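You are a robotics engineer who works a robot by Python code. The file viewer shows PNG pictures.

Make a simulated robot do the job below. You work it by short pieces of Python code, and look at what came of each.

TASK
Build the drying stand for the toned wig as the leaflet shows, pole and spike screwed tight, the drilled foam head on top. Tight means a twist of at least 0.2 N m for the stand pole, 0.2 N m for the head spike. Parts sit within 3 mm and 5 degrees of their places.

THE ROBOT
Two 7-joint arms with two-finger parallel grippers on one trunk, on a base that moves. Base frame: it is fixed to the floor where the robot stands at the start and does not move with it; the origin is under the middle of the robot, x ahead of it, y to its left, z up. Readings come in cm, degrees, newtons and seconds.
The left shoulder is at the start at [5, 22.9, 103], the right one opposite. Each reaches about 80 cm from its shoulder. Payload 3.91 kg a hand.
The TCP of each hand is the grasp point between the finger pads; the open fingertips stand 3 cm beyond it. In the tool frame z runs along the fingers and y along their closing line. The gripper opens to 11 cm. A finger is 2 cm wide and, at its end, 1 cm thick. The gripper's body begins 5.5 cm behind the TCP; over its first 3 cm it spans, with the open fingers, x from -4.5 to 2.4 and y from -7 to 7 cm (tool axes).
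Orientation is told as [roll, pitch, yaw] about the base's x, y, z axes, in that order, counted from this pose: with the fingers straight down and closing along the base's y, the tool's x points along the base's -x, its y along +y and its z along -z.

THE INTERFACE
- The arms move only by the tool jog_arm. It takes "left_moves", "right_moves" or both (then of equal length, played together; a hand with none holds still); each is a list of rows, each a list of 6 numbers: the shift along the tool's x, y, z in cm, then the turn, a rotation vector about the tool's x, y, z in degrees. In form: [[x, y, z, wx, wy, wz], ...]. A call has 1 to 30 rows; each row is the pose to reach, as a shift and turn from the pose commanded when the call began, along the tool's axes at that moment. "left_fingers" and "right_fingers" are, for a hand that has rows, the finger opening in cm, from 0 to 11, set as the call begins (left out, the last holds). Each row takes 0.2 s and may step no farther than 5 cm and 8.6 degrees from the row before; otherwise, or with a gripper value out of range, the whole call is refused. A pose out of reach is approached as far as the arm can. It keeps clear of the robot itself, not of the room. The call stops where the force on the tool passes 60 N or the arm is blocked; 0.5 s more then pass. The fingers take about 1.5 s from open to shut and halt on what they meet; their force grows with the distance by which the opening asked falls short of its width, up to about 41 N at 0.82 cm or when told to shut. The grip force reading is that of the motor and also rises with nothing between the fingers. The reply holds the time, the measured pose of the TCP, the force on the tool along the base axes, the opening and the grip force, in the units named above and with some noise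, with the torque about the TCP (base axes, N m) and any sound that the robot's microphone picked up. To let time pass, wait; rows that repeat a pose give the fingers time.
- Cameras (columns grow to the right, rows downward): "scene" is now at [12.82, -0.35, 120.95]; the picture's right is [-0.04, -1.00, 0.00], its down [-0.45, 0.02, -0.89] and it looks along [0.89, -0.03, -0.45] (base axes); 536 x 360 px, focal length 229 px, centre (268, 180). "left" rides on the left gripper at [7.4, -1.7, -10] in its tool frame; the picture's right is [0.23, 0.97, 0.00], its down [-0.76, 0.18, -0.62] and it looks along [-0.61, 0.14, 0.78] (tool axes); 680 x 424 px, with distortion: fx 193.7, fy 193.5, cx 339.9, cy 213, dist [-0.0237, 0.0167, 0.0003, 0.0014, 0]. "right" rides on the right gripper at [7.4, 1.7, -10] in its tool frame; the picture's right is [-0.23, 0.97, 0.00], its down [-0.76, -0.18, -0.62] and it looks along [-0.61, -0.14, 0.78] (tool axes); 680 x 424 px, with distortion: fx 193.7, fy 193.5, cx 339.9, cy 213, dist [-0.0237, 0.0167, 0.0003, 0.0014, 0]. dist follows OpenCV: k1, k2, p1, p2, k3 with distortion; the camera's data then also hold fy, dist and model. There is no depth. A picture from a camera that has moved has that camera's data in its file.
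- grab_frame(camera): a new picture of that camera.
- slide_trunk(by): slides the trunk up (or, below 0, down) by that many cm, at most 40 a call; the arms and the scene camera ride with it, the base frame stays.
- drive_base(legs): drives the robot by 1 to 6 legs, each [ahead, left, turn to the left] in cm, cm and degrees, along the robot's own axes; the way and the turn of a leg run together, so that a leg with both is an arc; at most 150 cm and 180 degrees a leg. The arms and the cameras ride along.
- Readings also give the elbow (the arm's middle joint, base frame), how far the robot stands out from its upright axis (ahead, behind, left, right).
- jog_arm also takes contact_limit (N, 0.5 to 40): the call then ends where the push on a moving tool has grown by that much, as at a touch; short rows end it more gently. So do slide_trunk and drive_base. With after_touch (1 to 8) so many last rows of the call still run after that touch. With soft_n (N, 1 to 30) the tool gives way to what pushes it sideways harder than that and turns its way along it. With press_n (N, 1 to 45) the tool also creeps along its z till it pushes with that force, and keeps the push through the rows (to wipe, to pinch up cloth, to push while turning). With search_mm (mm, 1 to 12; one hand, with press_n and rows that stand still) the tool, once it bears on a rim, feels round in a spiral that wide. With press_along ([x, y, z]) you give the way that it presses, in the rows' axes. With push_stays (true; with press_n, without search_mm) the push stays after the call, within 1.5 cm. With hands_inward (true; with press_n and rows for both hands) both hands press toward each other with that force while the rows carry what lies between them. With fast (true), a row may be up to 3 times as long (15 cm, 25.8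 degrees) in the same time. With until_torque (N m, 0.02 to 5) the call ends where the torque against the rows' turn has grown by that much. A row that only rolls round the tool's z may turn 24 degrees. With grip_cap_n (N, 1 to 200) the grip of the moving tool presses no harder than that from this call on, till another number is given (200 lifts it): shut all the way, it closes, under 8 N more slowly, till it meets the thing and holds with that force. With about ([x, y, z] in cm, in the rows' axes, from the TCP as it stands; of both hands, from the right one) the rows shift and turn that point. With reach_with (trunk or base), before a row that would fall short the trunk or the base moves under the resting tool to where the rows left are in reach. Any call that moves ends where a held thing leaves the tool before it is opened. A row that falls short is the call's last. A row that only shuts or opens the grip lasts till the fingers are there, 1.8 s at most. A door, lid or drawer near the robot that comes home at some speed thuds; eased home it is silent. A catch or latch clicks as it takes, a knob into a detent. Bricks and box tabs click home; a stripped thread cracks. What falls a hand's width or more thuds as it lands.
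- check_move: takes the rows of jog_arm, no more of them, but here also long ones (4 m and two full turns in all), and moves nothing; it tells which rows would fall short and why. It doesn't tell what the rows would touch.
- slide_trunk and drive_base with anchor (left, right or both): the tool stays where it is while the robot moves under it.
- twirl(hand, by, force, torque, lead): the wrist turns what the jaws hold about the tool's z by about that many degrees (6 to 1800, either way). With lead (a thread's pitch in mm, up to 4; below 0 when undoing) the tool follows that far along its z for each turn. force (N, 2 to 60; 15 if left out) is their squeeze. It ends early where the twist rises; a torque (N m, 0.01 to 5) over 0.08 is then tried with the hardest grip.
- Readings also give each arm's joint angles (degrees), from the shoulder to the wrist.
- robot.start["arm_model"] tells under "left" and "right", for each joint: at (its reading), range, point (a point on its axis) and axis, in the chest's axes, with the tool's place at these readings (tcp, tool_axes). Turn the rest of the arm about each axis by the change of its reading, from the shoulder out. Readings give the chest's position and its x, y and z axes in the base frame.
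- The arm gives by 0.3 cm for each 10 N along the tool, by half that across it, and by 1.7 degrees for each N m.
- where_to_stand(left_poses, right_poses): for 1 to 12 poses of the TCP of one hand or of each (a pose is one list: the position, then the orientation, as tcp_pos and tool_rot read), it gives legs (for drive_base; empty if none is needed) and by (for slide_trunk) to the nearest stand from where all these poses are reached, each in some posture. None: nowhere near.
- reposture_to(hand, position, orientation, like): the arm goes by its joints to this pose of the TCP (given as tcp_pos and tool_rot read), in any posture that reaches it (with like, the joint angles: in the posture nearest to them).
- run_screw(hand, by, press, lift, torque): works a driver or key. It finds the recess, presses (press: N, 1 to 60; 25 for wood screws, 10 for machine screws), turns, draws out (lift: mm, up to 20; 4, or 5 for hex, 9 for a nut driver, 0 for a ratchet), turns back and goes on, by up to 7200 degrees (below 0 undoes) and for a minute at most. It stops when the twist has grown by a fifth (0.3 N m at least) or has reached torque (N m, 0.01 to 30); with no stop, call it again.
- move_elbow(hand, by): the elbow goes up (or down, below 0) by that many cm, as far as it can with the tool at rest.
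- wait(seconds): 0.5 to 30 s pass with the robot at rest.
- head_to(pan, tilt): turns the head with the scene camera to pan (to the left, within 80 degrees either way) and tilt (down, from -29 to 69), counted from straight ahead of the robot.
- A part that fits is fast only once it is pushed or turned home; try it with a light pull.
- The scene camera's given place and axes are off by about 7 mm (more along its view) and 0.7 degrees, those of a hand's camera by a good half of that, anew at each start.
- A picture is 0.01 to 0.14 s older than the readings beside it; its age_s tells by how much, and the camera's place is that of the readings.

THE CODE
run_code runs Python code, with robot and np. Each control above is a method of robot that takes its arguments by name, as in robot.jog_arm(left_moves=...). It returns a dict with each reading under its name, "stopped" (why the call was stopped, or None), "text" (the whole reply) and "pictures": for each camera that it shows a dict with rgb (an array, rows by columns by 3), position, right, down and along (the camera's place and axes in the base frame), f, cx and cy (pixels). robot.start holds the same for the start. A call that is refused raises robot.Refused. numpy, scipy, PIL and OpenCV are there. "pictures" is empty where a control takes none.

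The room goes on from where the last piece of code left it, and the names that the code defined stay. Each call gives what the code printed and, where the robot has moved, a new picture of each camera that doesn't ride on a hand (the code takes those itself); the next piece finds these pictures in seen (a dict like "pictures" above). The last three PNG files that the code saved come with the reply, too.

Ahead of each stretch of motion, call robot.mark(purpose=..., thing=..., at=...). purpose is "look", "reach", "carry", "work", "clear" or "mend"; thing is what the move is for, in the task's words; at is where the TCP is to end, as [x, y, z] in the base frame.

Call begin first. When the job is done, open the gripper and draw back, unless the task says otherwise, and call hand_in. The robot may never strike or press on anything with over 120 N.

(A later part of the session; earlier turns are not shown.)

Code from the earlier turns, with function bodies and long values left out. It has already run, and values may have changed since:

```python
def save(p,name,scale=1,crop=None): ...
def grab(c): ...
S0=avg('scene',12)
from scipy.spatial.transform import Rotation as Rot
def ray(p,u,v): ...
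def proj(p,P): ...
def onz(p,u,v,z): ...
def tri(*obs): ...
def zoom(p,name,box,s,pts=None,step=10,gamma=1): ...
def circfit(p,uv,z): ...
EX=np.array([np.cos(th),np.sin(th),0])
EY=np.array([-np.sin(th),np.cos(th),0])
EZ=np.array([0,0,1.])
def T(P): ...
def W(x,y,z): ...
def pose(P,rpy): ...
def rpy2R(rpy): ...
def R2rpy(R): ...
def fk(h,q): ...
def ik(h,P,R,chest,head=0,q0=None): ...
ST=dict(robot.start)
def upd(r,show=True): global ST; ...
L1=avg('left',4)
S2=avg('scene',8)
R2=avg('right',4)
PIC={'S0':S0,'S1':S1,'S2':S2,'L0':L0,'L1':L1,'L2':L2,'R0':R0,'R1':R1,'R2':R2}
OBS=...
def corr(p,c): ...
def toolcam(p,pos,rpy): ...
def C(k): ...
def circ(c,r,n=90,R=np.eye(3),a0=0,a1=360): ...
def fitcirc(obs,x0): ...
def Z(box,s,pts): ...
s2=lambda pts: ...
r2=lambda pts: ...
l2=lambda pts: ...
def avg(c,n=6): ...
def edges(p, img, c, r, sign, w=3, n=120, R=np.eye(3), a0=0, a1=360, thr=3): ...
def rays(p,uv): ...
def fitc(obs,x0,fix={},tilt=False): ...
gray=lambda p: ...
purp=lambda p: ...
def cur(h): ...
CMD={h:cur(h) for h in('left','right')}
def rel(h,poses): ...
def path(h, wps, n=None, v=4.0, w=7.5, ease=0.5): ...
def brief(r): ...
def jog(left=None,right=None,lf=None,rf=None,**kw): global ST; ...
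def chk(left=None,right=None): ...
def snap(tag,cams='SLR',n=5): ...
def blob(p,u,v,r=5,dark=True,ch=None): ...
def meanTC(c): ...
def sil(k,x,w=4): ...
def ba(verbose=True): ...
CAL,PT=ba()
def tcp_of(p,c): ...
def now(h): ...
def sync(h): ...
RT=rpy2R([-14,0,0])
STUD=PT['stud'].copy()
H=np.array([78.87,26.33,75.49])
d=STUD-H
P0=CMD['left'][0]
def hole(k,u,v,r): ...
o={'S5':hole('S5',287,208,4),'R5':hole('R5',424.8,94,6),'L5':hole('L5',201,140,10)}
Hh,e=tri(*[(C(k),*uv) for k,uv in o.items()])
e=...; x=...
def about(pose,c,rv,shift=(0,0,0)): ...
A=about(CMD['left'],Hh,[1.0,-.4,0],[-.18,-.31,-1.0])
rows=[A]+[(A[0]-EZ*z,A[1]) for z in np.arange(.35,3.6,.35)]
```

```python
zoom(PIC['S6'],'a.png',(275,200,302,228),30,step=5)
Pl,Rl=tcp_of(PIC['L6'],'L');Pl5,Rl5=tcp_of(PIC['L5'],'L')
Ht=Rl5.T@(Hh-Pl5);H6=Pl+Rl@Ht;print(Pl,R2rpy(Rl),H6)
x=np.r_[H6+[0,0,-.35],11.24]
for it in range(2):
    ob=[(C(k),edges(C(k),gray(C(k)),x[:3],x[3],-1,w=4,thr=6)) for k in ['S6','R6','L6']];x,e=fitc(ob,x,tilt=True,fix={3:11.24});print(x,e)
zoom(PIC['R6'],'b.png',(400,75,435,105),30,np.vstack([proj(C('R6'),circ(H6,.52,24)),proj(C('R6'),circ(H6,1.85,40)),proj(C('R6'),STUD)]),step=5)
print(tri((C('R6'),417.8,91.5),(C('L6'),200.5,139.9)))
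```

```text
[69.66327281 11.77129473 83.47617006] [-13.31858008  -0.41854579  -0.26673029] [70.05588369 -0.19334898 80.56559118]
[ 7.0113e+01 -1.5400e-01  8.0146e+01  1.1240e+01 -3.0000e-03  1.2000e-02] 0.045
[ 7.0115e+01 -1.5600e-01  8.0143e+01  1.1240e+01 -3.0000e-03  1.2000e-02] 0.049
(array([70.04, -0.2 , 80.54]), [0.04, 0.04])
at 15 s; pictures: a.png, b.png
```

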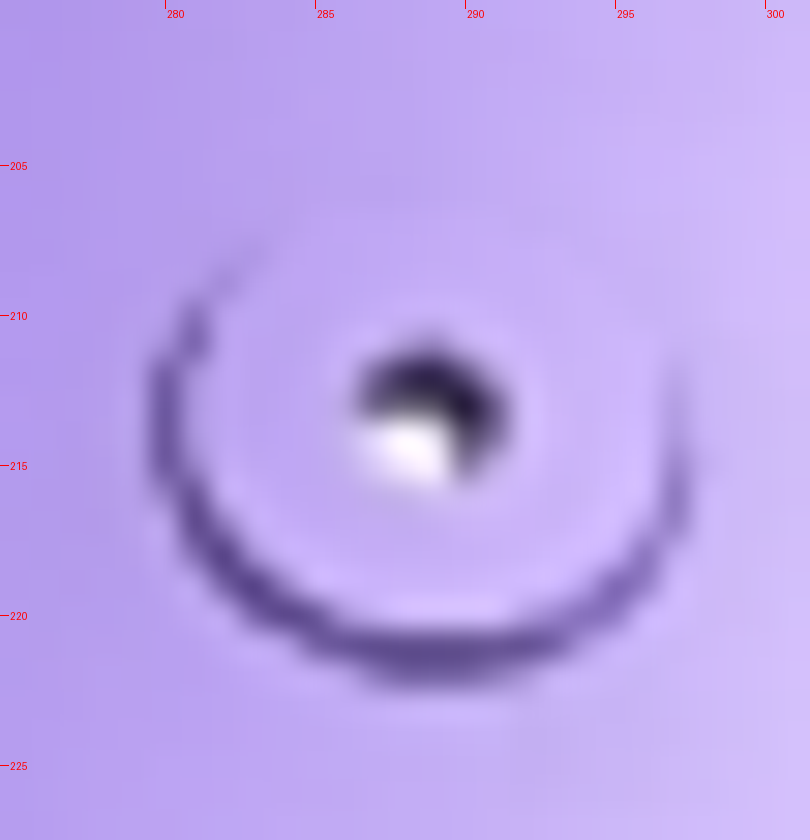

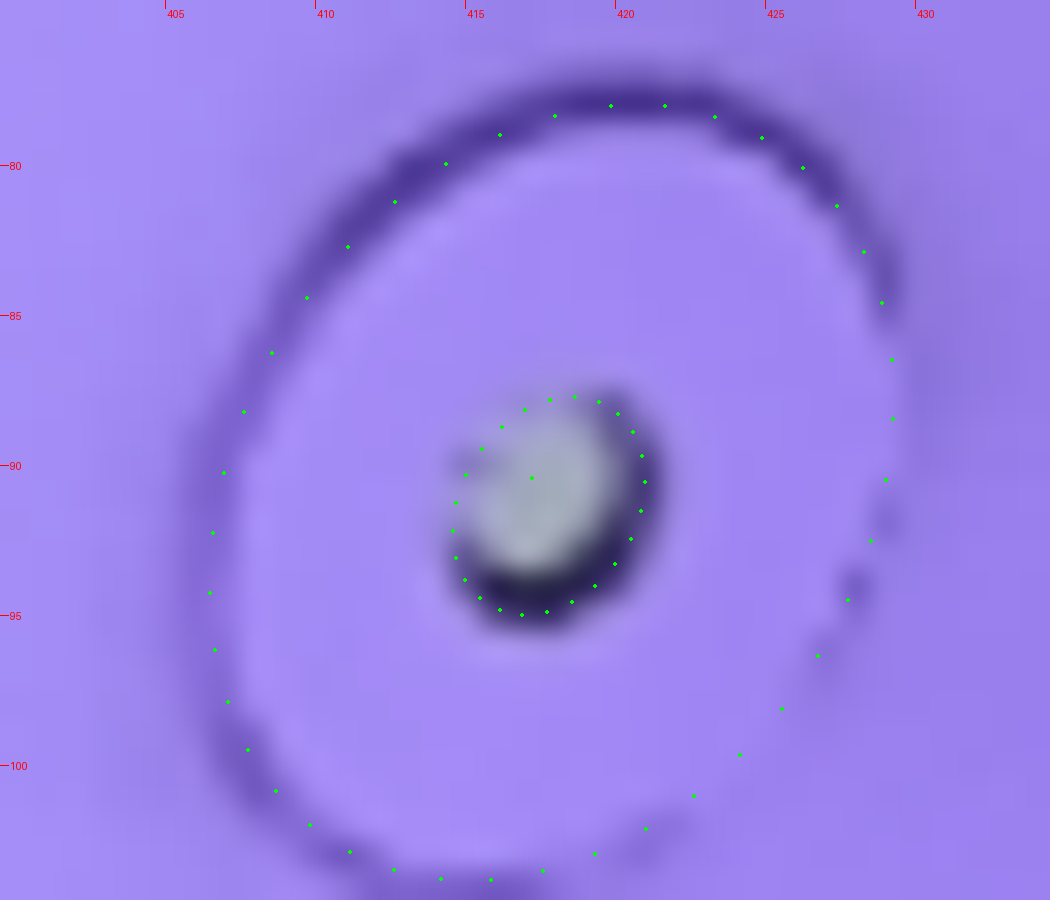

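```python
sync('left')
A=about(CMD['left'],H6,[.5,.1,0],[0.0,.14,0])
rows=[A]+[(A[0]-EZ*z,A[1]) for z in np.arange(.25,2.8,.25)]
r=jog(left=rows,contact_limit=3)
snap('7')
zoom(PIC['R7'],'b.png',(380,55,460,125),12);zoom(PIC['L7'],'l.png',(150,90,260,190),9)
Pl,Rl=tcp_of(PIC['L7'],'L');print(Pl+Rl@Ht)
```

```text
left at [69.66 11.77 83.48] [-13.32  -0.42  -0.27]
t=17.6 stopped=stopped in row 12 (left hand): the force on the tool changed by as much as was asked; the commanded pose now lies on the row's line, as far along as the tool got
l P[69.74, 11.79, 81.38] rpy[-13.0, -0.3, -0.3] F[-0.2, -0.7, -1.1] T[0.11, 0.02, 0.0] w0.28 f41.6 q[69.6, 37.5, -88.7, 117.0, 72.7, -74.5, 78.9] el[62.39, 45.14, 101.95]
r P[70.47, -13.38, 107.94] rpy[0.1, -0.2, 0.1] F[-0.1, 0.7, -0.3] T[0.0, 0.01, 0.0] w11.02 f0.0 q[94.9, 45.6, -63.9, 114.6, -73.3, 115.0, -106.5] el[60.94, -38.72, 113.67]
chest [33.23, 5.06, 110.92] left joints allow a turn about the tool's z of: [250.0, -110.0] | stopped in row 12 (left hand): the force on the tool changed by as much as was asked; the commanded pose now lies on the row's line, as far along as the tool got
[ 7.01457456e+01 -3.29645775e-03  7.83494717e+01]
at 18 s; pictures: scene, b.png, l.png
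```

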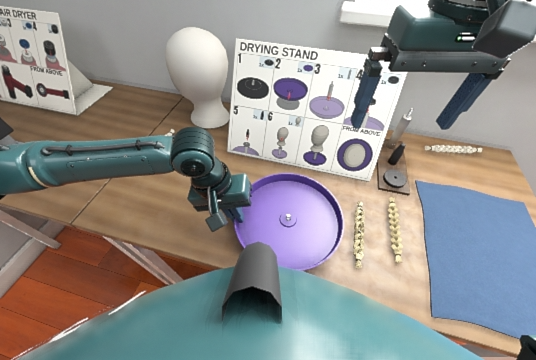

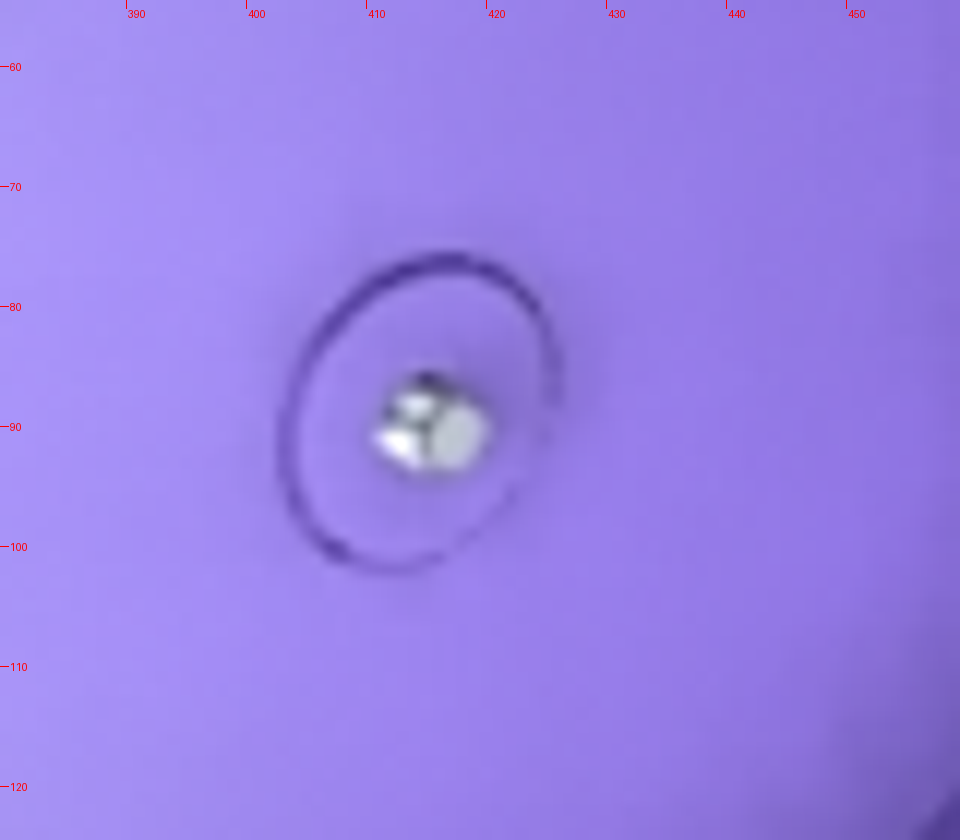

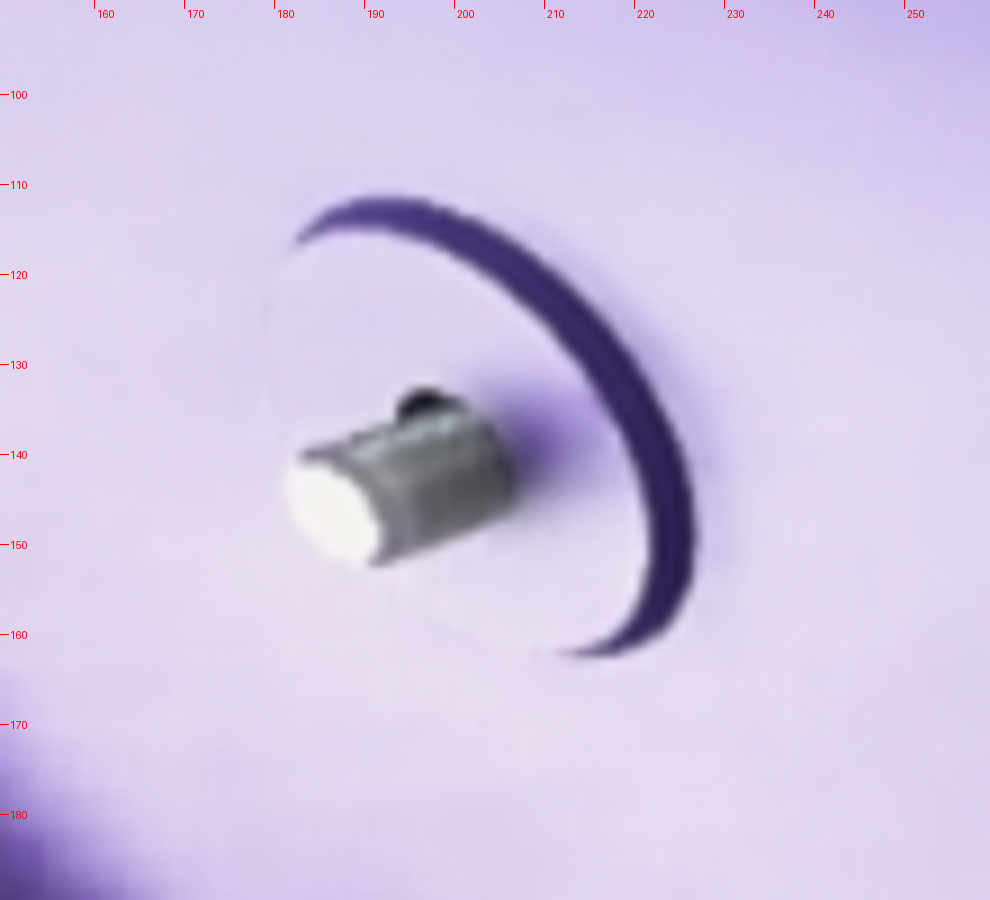

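```python
print('stud',tri((C('L7'),186.3,146.3),(C('R7'),417.5,90.7),(C('S7'),*blob(PIC['S7'],287.7,214.3,2,dark=False))))
def boxpts(lo,hi,s=.7):
    ax=[np.linspace(l,h,max(2,int((h-l)/s)+1)) for l,h in zip(lo,hi)];G=np.stack(np.meshgrid(*ax,indexing='ij'),-1).reshape(-1,3)
    return G[(np.isclose(G,lo)|np.isclose(G,hi)).sum(1)>=1]
def edgepts(lo,hi,s=.5):
    G=boxpts(lo,hi,s);return G[(np.isclose(G,lo)|np.isclose(G,hi)).sum(1)>=2]
def handboxes(h,w):
    sy=1.7 if h=='right' else -1.7
    return [((-1,w/2,0),(1,w/2+1,3)),((-1,-w/2-1,0),(1,-w/2,3)),((-1,w/2,-5.5),(1,w/2+1.6,0)),((-1,-w/2-1.6,-5.5),(1,-w/2,0)),
     ((-4.5,-max(5.8,w/2+1.6),-7.5),(2.4,max(5.8,w/2+1.6),-5.5)),((-4.5,-5.8,-11.3),(2.6,5.8,-7.5)),((6.5,sy-2.3,-13),(10,sy+2.3,-8.7)),((-3.5,-3.5,-16),(3.5,3.5,-11.3))]
P,R=tcp_of(PIC['R7'],'R')
pts=np.vstack([edgepts(*b) for b in handboxes('right',11)])@R.T+P
zoom(PIC['S7'],'a.png',(330,0,536,140),7,proj(C('S7'),pts))
P,R=tcp_of(PIC['L7'],'L')
pts=np.vstack([edgepts(*b) for b in handboxes('left',.3)]+[circ([0,0,-19],3.5,40,Rot.from_euler('y',90,degrees=True).as_matrix())])@R.T+P
zoom(PIC['S7'],'b.png',(150,110,280,250),9,proj(C('S7'),pts))
# sill line overlays
ln=np.array([W(107.07,y,105.46) for y in np.arange(-60,17.4,1.)])
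zoom(R2,'c.png',(0,280,340,424),4,proj(C('R2'),ln))
```

```text
stud (array([ 7.012e+01, -6.000e-02,  7.968e+01]), [0.08, 0.08, 0.12])
at 18 s; pictures: a.png, b.png, c.png
```

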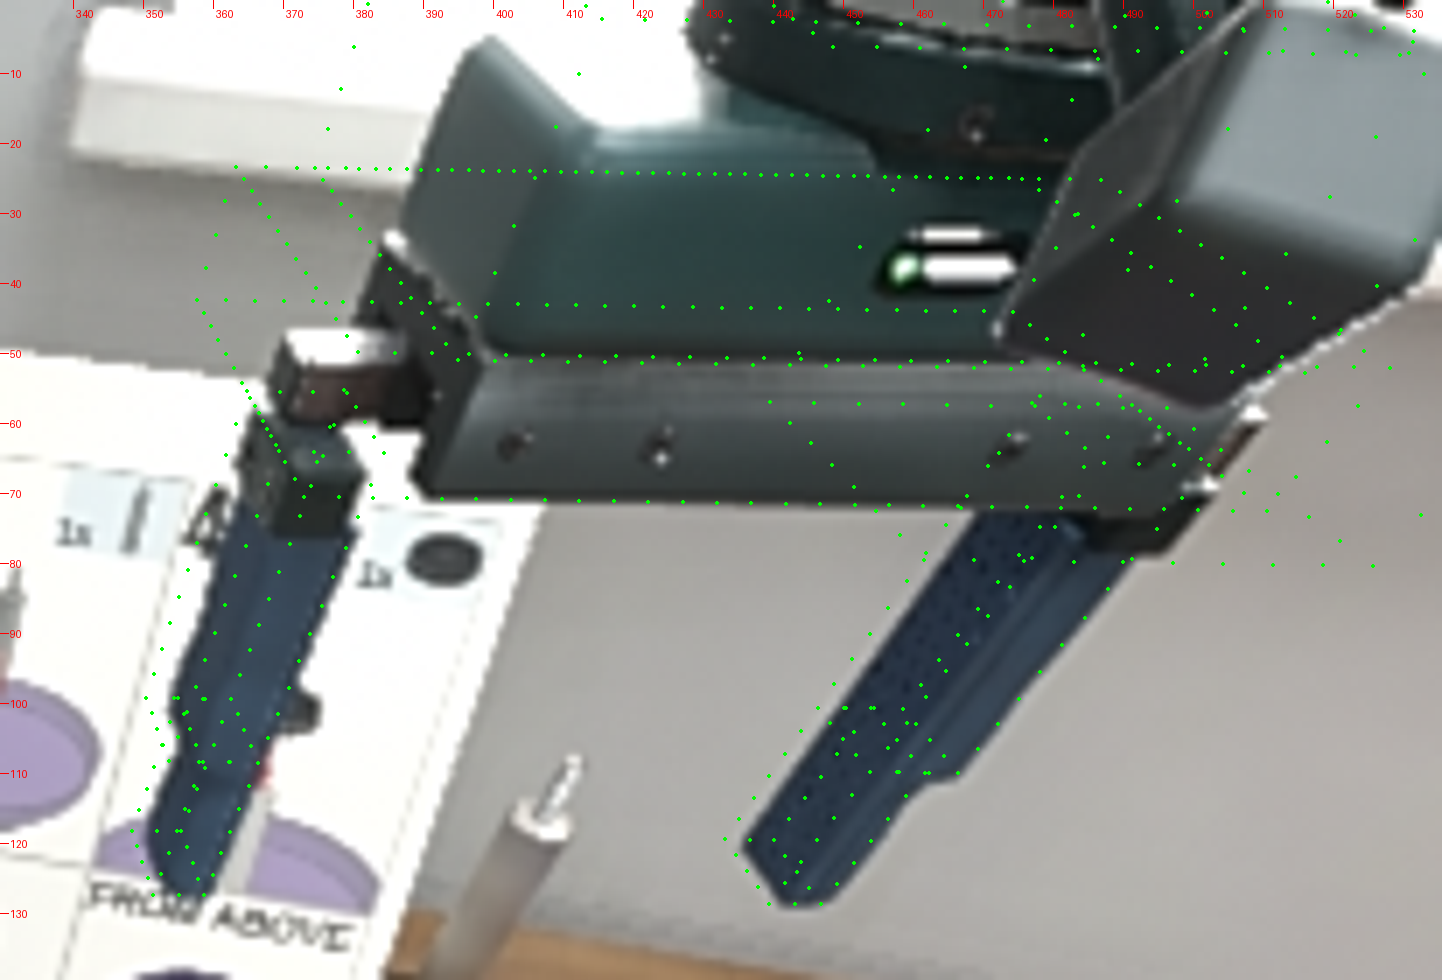

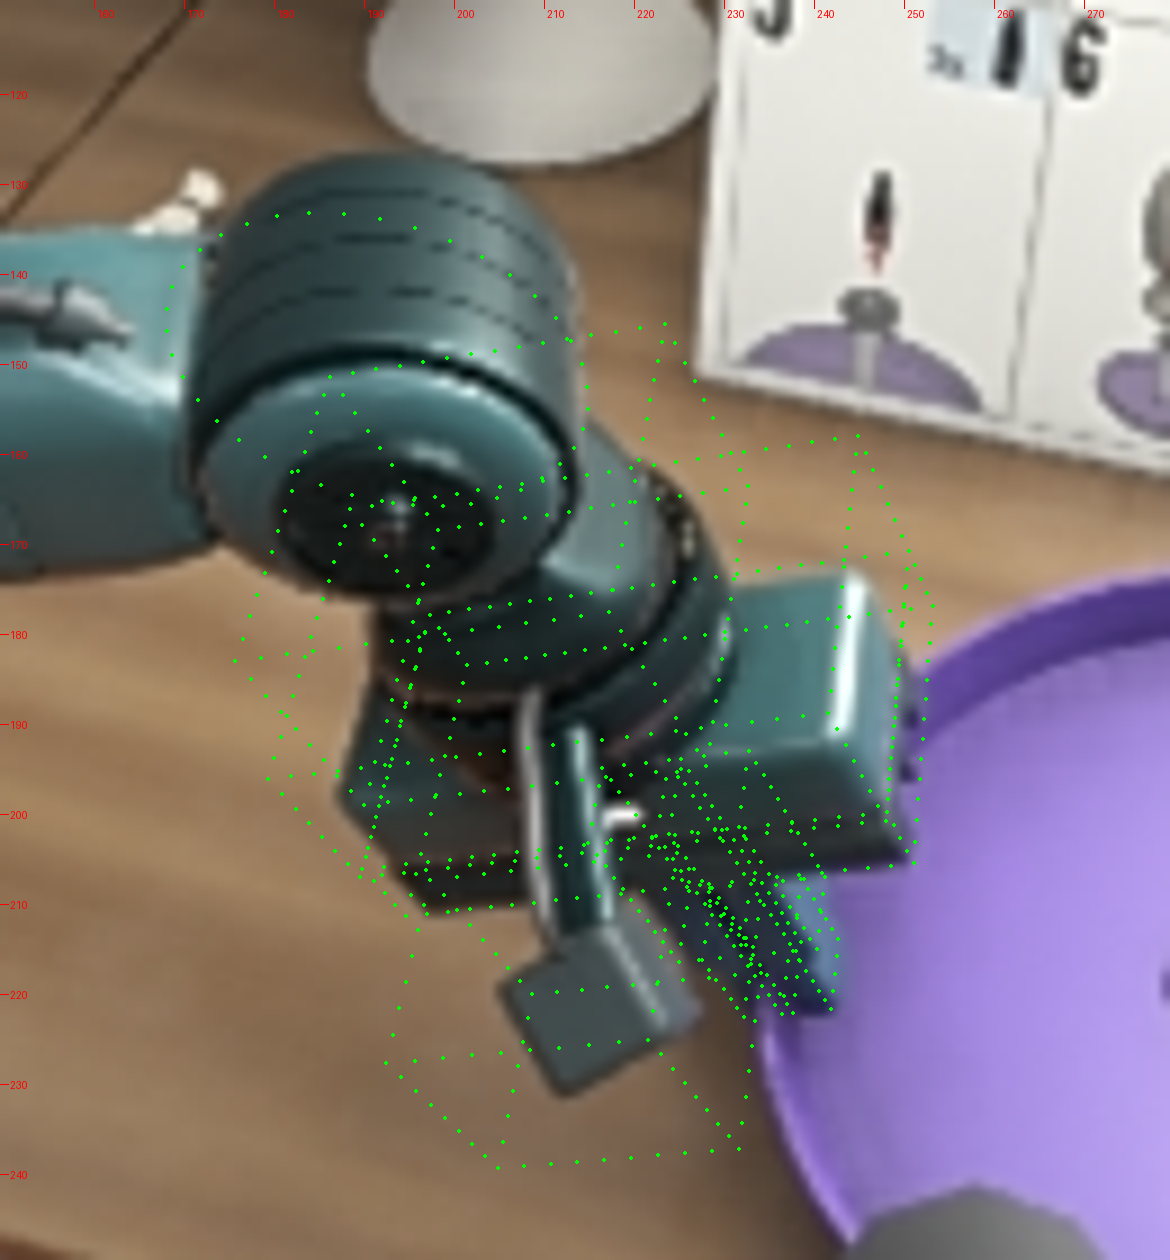

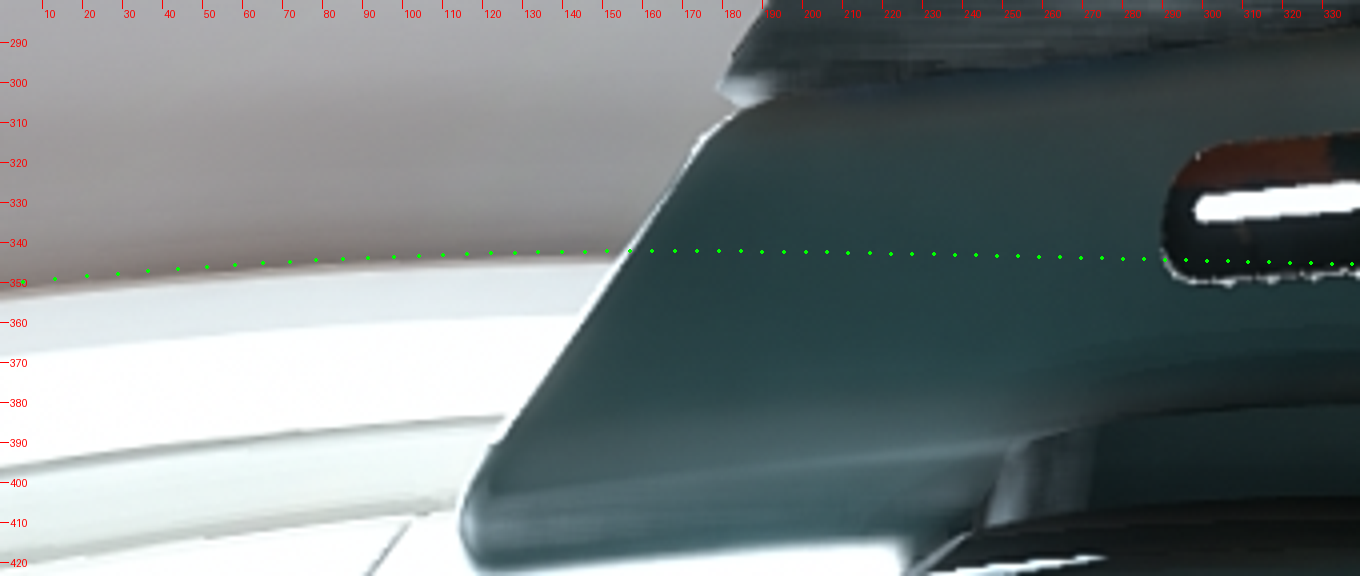

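```python
POLE=np.array([97.02,-33.23]); SPK=np.array([90.22,-31.43]); DSC=np.array([83.7,-29.83])
def leanR(phi,tau):
    phi,tau=np.radians([phi,tau]);u=-np.cos(phi)*EX-np.sin(phi)*EY
    z=-np.sin(tau)*u-np.cos(tau)*EZ;x=np.cos(tau)*u-np.sin(tau)*EZ;return np.array([x,np.cross(z,x),z]).T
def sph(c,r,n=150):
    i=np.arange(n)+.5;a=np.arccos(1-2*i/n);b=np.pi*(1+5**.5)*i;return np.array(c)+r*np.stack([np.cos(b)*np.sin(a),np.sin(b)*np.sin(a),np.cos(a)],1)
def handpts(h,w): return np.vstack([boxpts(*b) for b in handboxes(h,w)]+[sph([0,0,-19],4.9)])
def dbox(Q,lo,hi): return np.linalg.norm(np.maximum(np.maximum(np.array(lo)-Q,Q-np.array(hi)),0),axis=1).min()
def clear(h,w,P,R):
    X=handpts(h,w)@R.T+P;Q=np.stack([X@EX,X@EY,X[:,2]],1)
    nl=np.array([-26.1,0,14.5]);nl/=np.linalg.norm(nl)
    dl=np.stack([np.maximum((Q-[86.7,0,75.3])@nl,0),np.maximum(np.maximum(0-Q[:,1],Q[:,1]-42),0),np.maximum(Q[:,2]-101.7,0)],1)
    return dict(leaf=np.linalg.norm(dl,axis=1).min().round(1),sill=dbox(Q,[107,-100,105.4],[130,17.4,108.8]).round(1),wall=(112.2-Q[:,0].max()).round(1),
      spike=dbox(Q,[94.3,-7.1,75],[96.5,-4.9,83]).round(1),table=(Q[:,2].min()-74.75).round(1))
ch=np.array(ST['chest position']);qr=ST['right_joint angles']
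for phi in (10,20,30,40,50):
  for tau in (25,35,45):
    R=leanR(phi,tau);P=np.r_[POLE,85.2]
    q=ik('right',P,R,ch,0,qr);print(phi,tau,q[0],q[1],q[2],{k:float(v) for k,v in clear('right',4,P,R).items()})
```

```text
10 25 [  75.   48.  -81.   65. -109.   62. -154.] 0.0 [ 60. -39. 106.] {'leaf': 0.0, 'sill': 8.0, 'wall': 7.1, 'spike': 5.0, 'table': 7.3}
10 35 [  72.   52.  -81.   74. -118.   52. -145.] 0.0 [ 58. -41. 105.] {'leaf': 0.1, 'sill': 10.5, 'wall': 6.8, 'spike': 4.9, 'table': 7.4}
10 45 [  68.   56.  -80.   81. -132.   43. -134.] 0.0 [ 56. -42. 104.] {'leaf': 0.3, 'sill': 12.3, 'wall': 6.5, 'spike': 4.4, 'table': 7.6}
20 25 [  74.   48.  -78.   64. -104.   61. -168.] 0.0 [ 60. -40. 105.] {'leaf': 0.0, 'sill': 7.7, 'wall': 6.2, 'spike': 4.6, 'table': 7.3}
20 35 [  71.   53.  -78.   72. -110.   49. -162.] 0.0 [ 57. -42. 105.] {'leaf': 0.3, 'sill': 9.9, 'wall': 6.4, 'spike': 4.5, 'table': 7.4}
20 45 [  68.   57.  -79.   78. -119.   38. -153.] 0.0 [ 55. -43. 104.] {'leaf': 0.7, 'sill': 11.5, 'wall': 6.1, 'spike': 4.2, 'table': 7.6}
30 25 [  89.   50. -105.   68.  -90.   49. -172.] 1.37 [ 60. -40. 110.] {'leaf': 0.0, 'sill': 7.1, 'wall': 5.4, 'spike': 4.1, 'table': 7.3}
30 35 [  89.   54. -109.   72.  -90.   36. -172.] 0.75 [ 58. -42. 110.] {'leaf': 0.6, 'sill': 9.3, 'wall': 6.1, 'spike': 4.0, 'table': 7.4}
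30 45 [  89.   57. -112.   75.  -91.   23. -172.] 0.16 [ 57. -43. 110.] {'leaf': 1.2, 'sill': 10.8, 'wall': 5.9, 'spike': 3.8, 'table': 7.6}
40 25 [  95.   51. -116.   75.  -90.   43. -172.] 3.46 [ 59. -41. 112.] {'leaf': 0.3, 'sill': 6.3, 'wall': 4.7, 'spike': 3.6, 'table': 7.3}
40 35 [  97.   54. -121.   78.  -90.   30. -172.] 3.03 [ 58. -42. 112.] {'leaf': 1.1, 'sill': 8.8, 'wall': 5.7, 'spike': 3.6, 'table': 7.4}
40 45 [  98.   56. -126.   80.  -90.   16. -172.] 2.6 [ 57. -43. 112.] {'leaf': 1.8, 'sill': 10.1, 'wall': 5.7, 'spike': 3.4, 'table': 7.6}
50 25 [ 103.   50. -129.   81.  -90.   35. -172.] 5.21 [ 59. -40. 114.] {'leaf': 0.8, 'sill': 5.3, 'wall': 4.2, 'spike': 3.2, 'table': 7.3}
50 35 [ 105.   52. -135.   83.  -90.   21. -172.] 4.92 [ 58. -41. 115.] {'leaf': 1.8, 'sill': 7.7, 'wall': 5.0, 'spike': 3.1, 'table': 7.4}
50 45 [ 106.   53. -141.   84.  -90.    6. -172.] 4.59 [ 58. -42. 115.] {'leaf': 1.8, 'sill': 9.6, 'wall': 5.7, 'spike': 3.1, 'table': 7.6}
at 18 s; pictures: none, as the robot has not moved
```

```python
def handboxes(h,w):
    sy=1.9 if h=='right' else -1.9
    return [((-1,w/2,0),(1,w/2+1,3)),((-1,-w/2-1,0),(1,-w/2,3)),((-1,w/2,-5.5),(1,w/2+1.6,0)),((-1,-w/2-1.6,-5.5),(1,-w/2,0)),
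     ((-4.5,-max(5.8,w/2+1.6),-7.5),(2.4,max(5.8,w/2+1.6),-5.5)),((-4.5,-5.8,-11.3),(2.6,5.8,-7.5)),((6.2,sy-1.9,-12.8),(9.8,sy+1.9,-9)),((-3.5,-3.5,-16),(3.5,3.5,-11.3))]
F=lambda d:{k:float(v) for k,v in d.items()}
for phi in (230,240,250):
  for tau in (-18,-22,-26):
    R=leanR(phi,tau);P=np.r_[POLE,85.0]
    q=ik('right',P,R,ch,0,[75,45,-80,60,-105,65,-25]);print(phi,tau,q[0],q[1],q[2],F(clear('right',4,P,R)))
RP=leanR(240,-22);U=np.cos(np.radians(60))*EX+np.sin(np.radians(60))*EY
PG=np.r_[POLE,85.0];PRE=PG-5.5*U+EZ*1.5
sync('right');sync('left')
pr=path('right',[(W(84,-12,101),leanR(360-60,-10)),(PRE,RP)],ease=.3);print(len(pr))
for P,R in pr[::2]+pr[-1:]:print(T(P),F(clear('right',5,P,R)))
chk(right=pr)
```

```text
230 -18 [ 75.  41. -74.  46. -93.  71. -32.] 0.0 [ 62. -37. 105.] {'leaf': 0.9, 'sill': 3.9, 'wall': 2.7, 'spike': 3.1, 'table': 7.1}
230 -22 [ 73.  44. -72.  50. -91.  68. -32.] 0.0 [ 61. -38. 105.] {'leaf': 1.5, 'sill': 4.8, 'wall': 3.2, 'spike': 3.1, 'table': 7.1}
230 -26 [ 72.  46. -71.  53. -90.  64. -33.] 0.0 [ 60. -39. 104.] {'leaf': 2.2, 'sill': 4.6, 'wall': 3.8, 'spike': 3.0, 'table': 7.1}
240 -18 [ 75.  39. -72.  41. -91.  74. -46.] 0.0 [ 63. -36. 105.] {'leaf': 0.3, 'sill': 3.1, 'wall': 3.3, 'spike': 2.8, 'table': 7.1}
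240 -22 [ 74.  41. -71.  44. -89.  71. -46.] 0.0 [ 62. -37. 105.] {'leaf': 1.0, 'sill': 3.8, 'wall': 3.7, 'spike': 2.8, 'table': 7.1}
240 -26 [ 72.  43. -69.  47. -87.  69. -47.] 0.0 [ 61. -38. 104.] {'leaf': 1.7, 'sill': 4.6, 'wall': 4.1, 'spike': 2.8, 'table': 7.1}
250 -18 [ 76.  36. -71.  34. -90.  77. -60.] 0.0 [ 64. -35. 105.] {'leaf': 0.0, 'sill': 2.2, 'wall': 4.0, 'spike': 2.8, 'table': 7.1}
250 -22 [ 75.  38. -69.  36. -87.  76. -61.] 0.0 [ 63. -35. 105.] {'leaf': 0.5, 'sill': 2.7, 'wall': 4.3, 'spike': 2.7, 'table': 7.1}
250 -26 [ 73.  40. -67.  38. -85.  74. -62.] 0.0 [ 62. -36. 104.] {'leaf': 1.3, 'sill': 3.4, 'wall': 4.5, 'spike': 2.7, 'table': 7.1}
right at [ 70.51 -13.36 107.93] [ 0.1  -0.2   0.06]
left at [69.77 11.94 81.33] [-13.    -0.23  -0.3 ]
19
[ 72.15   4.08 107.83] {'leaf': 25.8, 'sill': 29.7, 'wall': 34.5, 'spike': 30.5, 'table': 30.0}
[ 73.93  -0.31 107.29] {'leaf': 24.5, 'sill': 28.4, 'wall': 32.7, 'spike': 28.9, 'table': 29.4}
[ 76.32  -4.69 106.2 ] {'leaf': 21.2, 'sill': 24.6, 'wall': 29.3, 'spike': 26.2, 'table': 28.3}
[ 79.14  -8.48 104.57] {'leaf': 18.2, 'sill': 20.6, 'wall': 25.3, 'spike': 22.5, 'table': 26.6}
[ 82.07 -11.1  102.55] {'leaf': 16.0, 'sill': 17.0, 'wall': 21.8, 'spike': 19.0, 'table': 24.6}
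[ 84.81 -12.17 100.3 ] {'leaf': 13.8, 'sill': 14.3, 'wall': 19.4, 'spike': 16.0, 'table': 22.4}
[ 88.21 -12.4   97.26] {'leaf': 11.4, 'sill': 12.2, 'wall': 17.4, 'spike': 12.4, 'table': 19.3}
[ 92.16 -12.15  93.62] {'leaf': 9.2, 'sill': 9.5, 'wall': 14.4, 'spike': 8.8, 'table': 15.6}
[ 96.13 -11.52  89.87] {'leaf': 6.3, 'sill': 5.9, 'wall': 10.6, 'spike': 4.6, 'table': 11.9}
[ 99.63 -10.68  86.5 ] {'leaf': 5.7, 'sill': 3.9, 'wall': 6.4, 'spike': 1.3, 'table': 8.6}
[ 99.63 -10.68  86.5 ] {'leaf': 5.7, 'sill': 3.9, 'wall': 6.4, 'spike': 1.3, 'table': 8.6}
every row is in reach
at 18 s; pictures: scene
```

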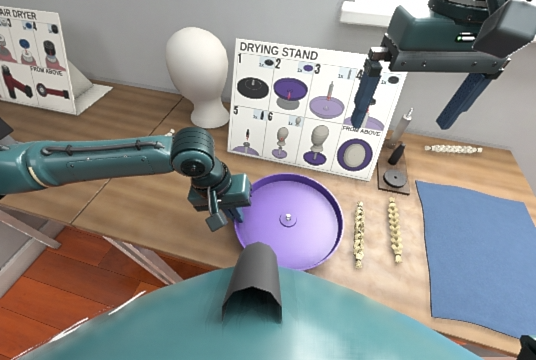

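```python
zoom(PIC['S3'],'a.png',(155,15,250,140),10,step=5)
zoom(S0,'b.png',(170,105,230,190),14,step=5)
zoom(R2,'c.png',(490,195,640,335),8)
```

```text
at 18 s; pictures: a.png, b.png, c.png
```

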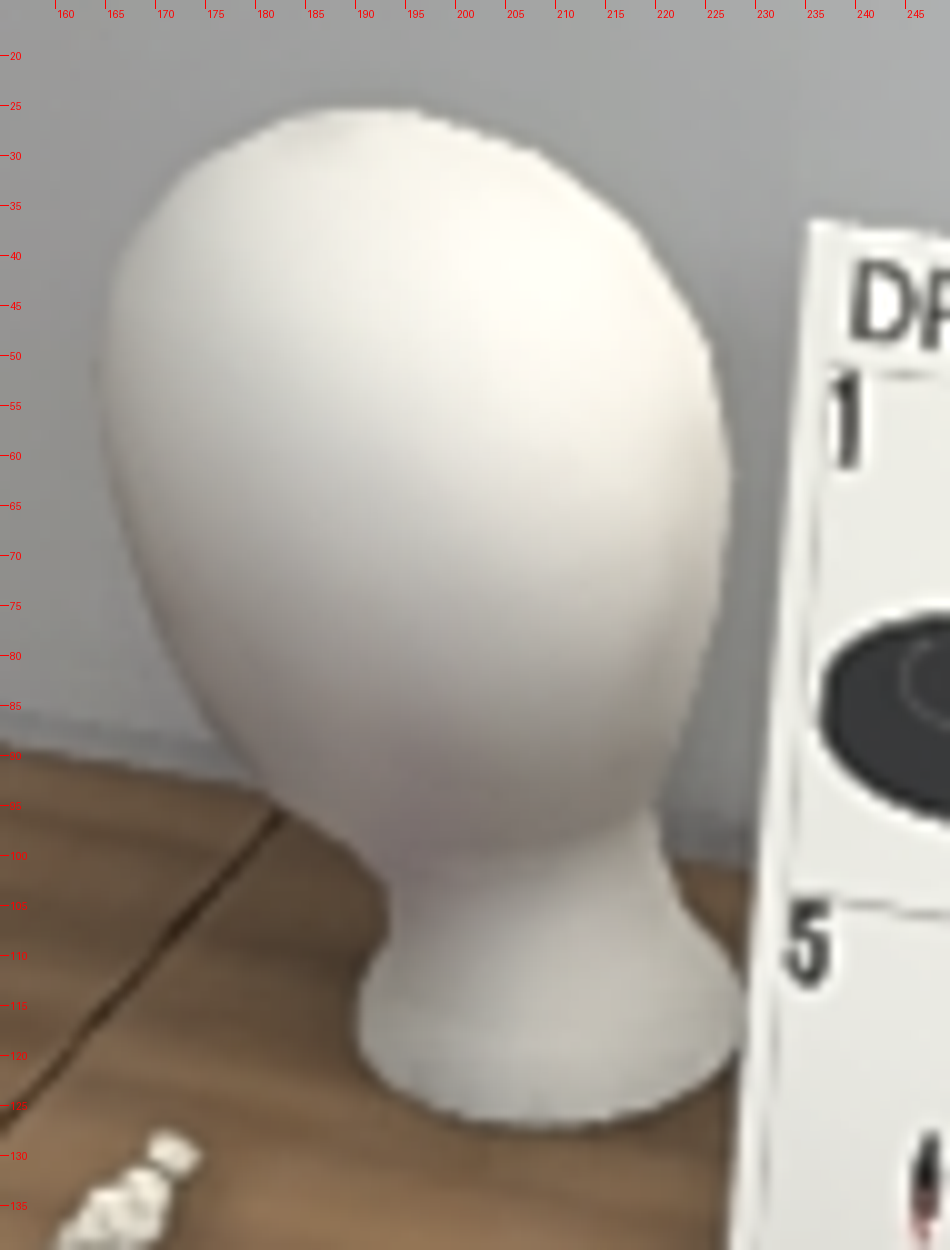

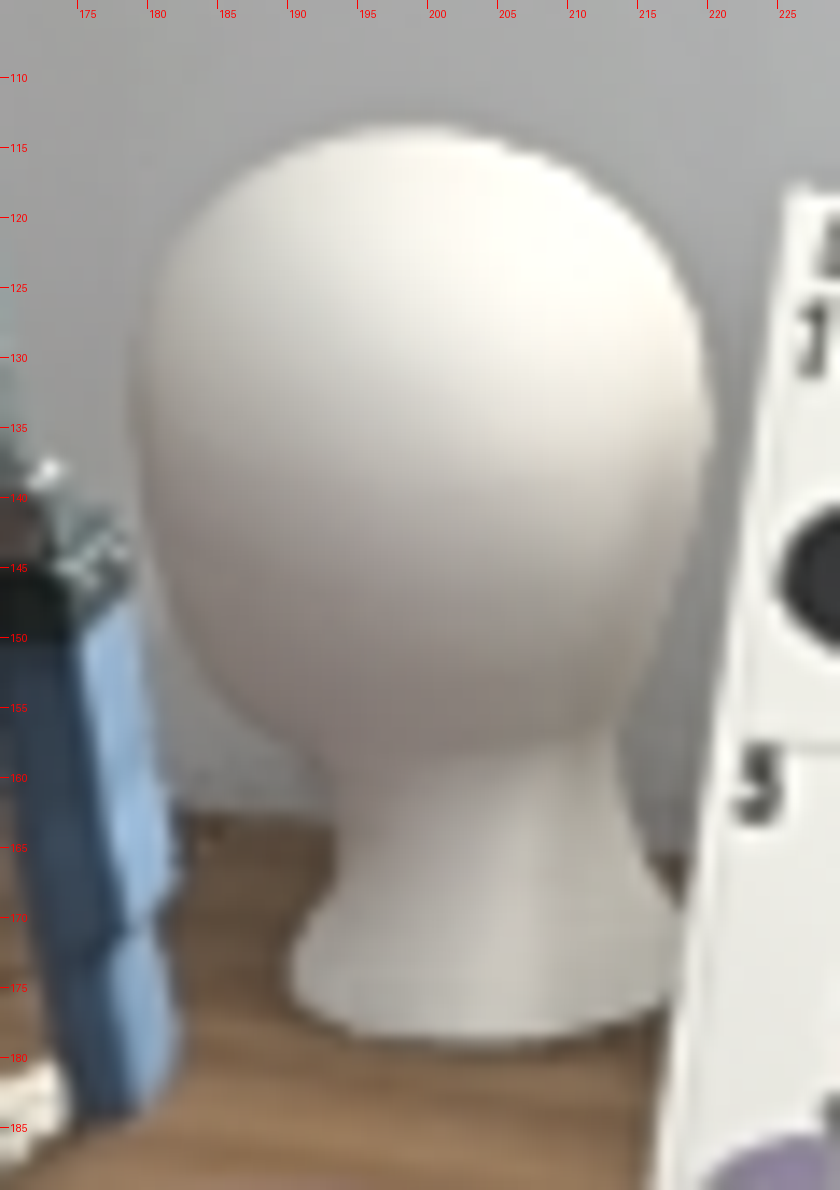

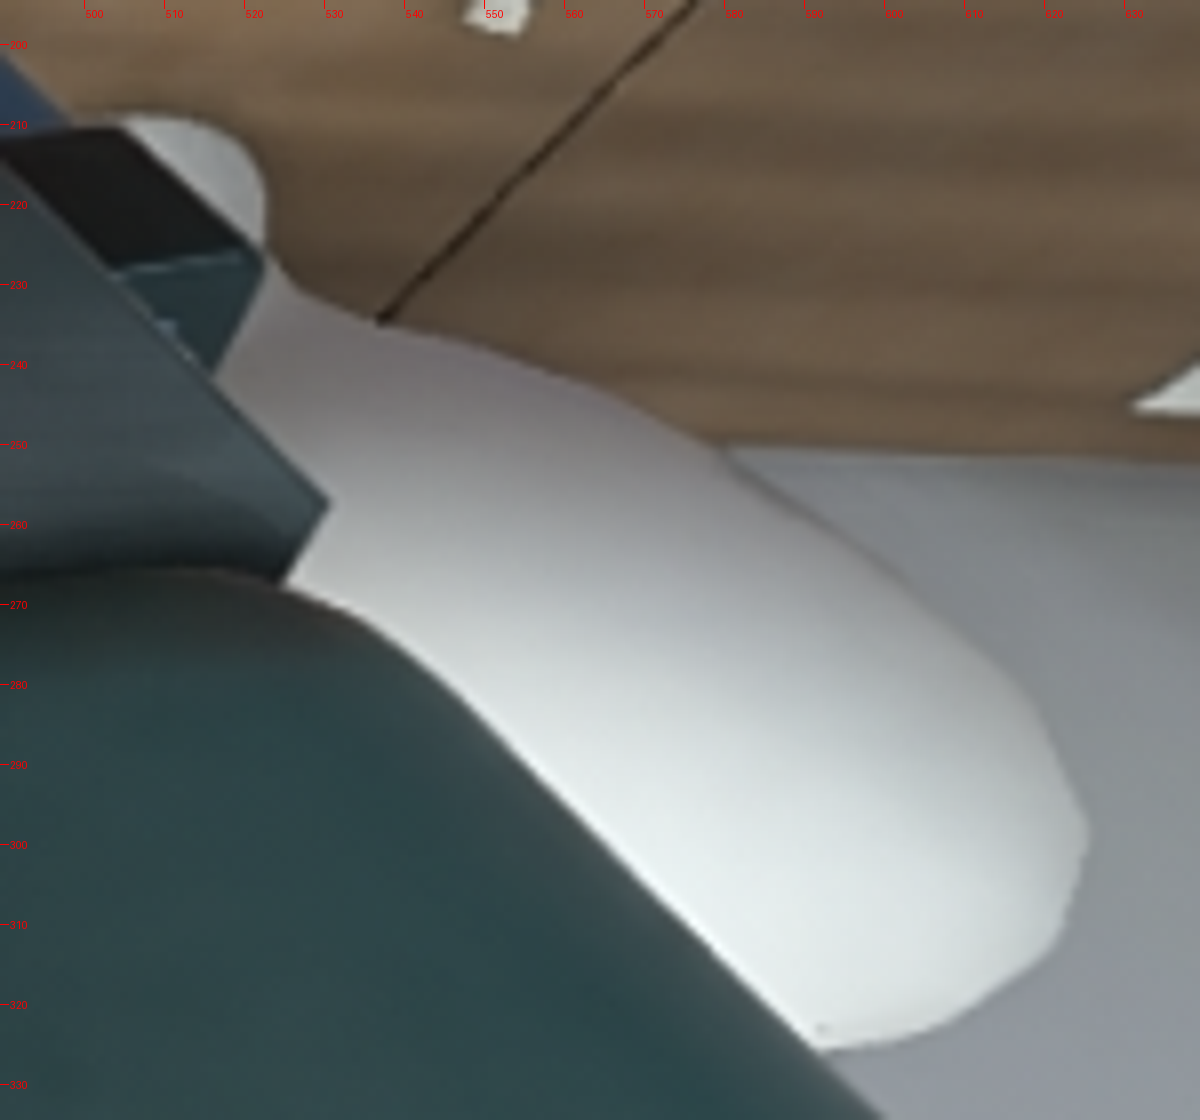

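```python
s3=lambda pts:Z((155,15),10,pts); s0=lambda pts:Z((170,105),14,pts)
footS=s3([(357,1025),(380,1078),(450,1115),(545,1130),(650,1115),(720,1075)])
footL=l2([(192,955),(210,905),(250,878),(300,872),(360,888),(415,930),(436,985),(428,1020)])
for nm,ob in [('S',[(C('S3'),footS)]),('L',[(C('L2'),footL)])]:
    print(nm,fitc(ob,[111,27,74.9,6],fix={2:74.9}))
    P=np.array([T(onz(ob[0][0],*q,74.9)) for q in ob[0][1]]);print(P[:,:2].tolist())
HC=fitc([(C('S3'),footS),(C('L2'),footL)],[111,27,74.9,6],fix={2:74.9})[0];print(HC,T(HC[:3]))
def axd(p,uv,c):
    o,d=ray(p,*uv);s=((c[:2]-o[:2])@d[:2])/(d[:2]@d[:2]);P=o+s*d;return round(float(np.cross(np.r_[d[:2]/np.linalg.norm(d[:2]),0],np.r_[(P-c)[:2],0])[2]),2),round(float(P[2]-74.75),1)
print([axd(C('S0'),q,HC[:3]) for q in s0([(288,975),(315,912),(336,870),(332,810),(310,755),(220,690),(160,560),(132,400),(160,270),(410,125),(712,420),(690,560),(650,670),(615,740),(622,800),(645,860),(680,905)])])
print([axd(C('S3'),q,HC[:3]) for q in s3([(357,1025),(375,960),(390,925),(385,880),(270,797),(150,610),(97,380),(730,490),(700,690),(652,800),(665,865),(690,920),(745,1000)])])
```

```text
S (array([113.193,  24.635,  74.9  ,   7.696,   0.   ,   0.   ]), np.float64(0.019))
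[[98.33, 60.7], [95.92, 58.53], [94.82, 55.35], [95.03, 51.95], [96.77, 48.9], [99.44, 47.47]]
L (array([111.752,  24.545,  74.9  ,   6.272,   0.   ,   0.   ]), np.float64(0.056))
[[103.02, 47.77], [99.56, 47.56], [97.03, 48.85], [95.45, 51.02], [94.79, 54.17], [95.66, 57.9], [98.27, 60.6], [100.65, 61.35]]
[112.763  24.893  74.9     7.264   0.      0.   ] [101.91  54.3   74.9 ]
[(7.35, 0.5), (6.21, 2.6), (5.36, 4.0), (5.21, 6.1), (5.64, 8.1), (8.05, 10.7), (9.19, 15.1), (9.23, 20.1), (7.86, 23.9), (0.16, 27.8), (-8.03, 18.3), (-6.96, 13.7), (-5.36, 10.0), (-4.01, 7.7), (-4.04, 5.5), (-4.6, 3.3), (-5.61, 1.5)]
[(7.24, 0.9), (6.04, 3.2), (5.24, 4.3), (5.0, 6.0), (7.7, 9.7), (9.33, 16.1), (8.71, 22.3), (-7.96, 17.3), (-6.2, 11.1), (-4.09, 7.3), (-4.15, 4.9), (-4.68, 2.7), (-6.15, -0.8)]
at 18 s; pictures: none, as the robot has not moved
```

```python
RP=leanR(230,-22);U=np.cos(np.radians(50))*EX+np.sin(np.radians(50))*EY
PG=np.r_[POLE,85.0];PRE=PG-5.0*U+EZ*2.6
pr=path('right',[(W(84,-12,101.5),leanR(360-65,-10)),(PRE,RP)],ease=.3);n=len(pr)
for P,R in pr[-6:]:print(T(P),F(clear('right',4.5,P,R)))
P0,Rl0=CMD['left']
pl=[CMD['left']]*3+path('left',[(P0-3.2*Rl0[:,2],Rl0),(np.array([70,20.5,88]),rpy2R([-20,0,0]))],n=9)
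pl=pl+[pl[-1]]*(n-len(pl))
robot.mark(purpose='reach',thing='stand pole',at=PG.tolist())
jog(left=pl,right=pr,lf=2.2,rf=4.5)
snap('8');save(PIC['R8'],'r.png',2.4);save(PIC['L8'],'l.png',2)
```

```text
[ 90.47 -11.63  95.74] {'leaf': 10.6, 'sill': 11.1, 'wall': 16.1, 'spike': 10.7, 'table': 17.7}
[ 92.32 -11.33  94.03] {'leaf': 8.9, 'sill': 9.6, 'wall': 14.3, 'spike': 9.1, 'table': 16.0}
[ 94.16 -10.97  92.32] {'leaf': 7.3, 'sill': 7.3, 'wall': 12.4, 'spike': 7.0, 'table': 14.3}
[ 95.94 -10.57  90.65] {'leaf': 5.8, 'sill': 5.4, 'wall': 10.2, 'spike': 4.9, 'table': 12.7}
[ 97.63 -10.16  89.06] {'leaf': 5.2, 'sill': 3.9, 'wall': 8.2, 'spike': 3.1, 'table': 11.1}
[99.17 -9.75 87.6 ] {'leaf': 5.4, 'sill': 3.1, 'wall': 6.4, 'spike': 1.5, 'table': 9.7}
t=22.0 stopped=None
l P[69.92, 20.38, 88.11] rpy[-19.6, -0.2, 0.1] F[0.3, 0.2, 0.3] T[-0.02, 0.01, -0.02] w2.17 f0.0 q[71.9, 58.1, -79.1, 124.5, 87.8, -73.7, 64.3] el[55.19, 53.27, 105.47]
r P[92.8, -35.91, 87.64] rpy[-0.2, 21.7, -145.8] F[0.3, 0.9, -0.2] T[0.01, 0.0, -0.01] w4.46 f0.0 q[83.5, 55.8, -89.9, 63.9, -80.4, 64.3, -28.8] el[57.66, -42.26, 108.85]
chest [33.13, 5.05, 110.7] left joints allow a turn about the tool's z of: [230.0, -100.0] | right joints allow a turn about the tool's z of: [200.0, -140.0]
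at 22 s; pictures: scene, r.png, l.png
```

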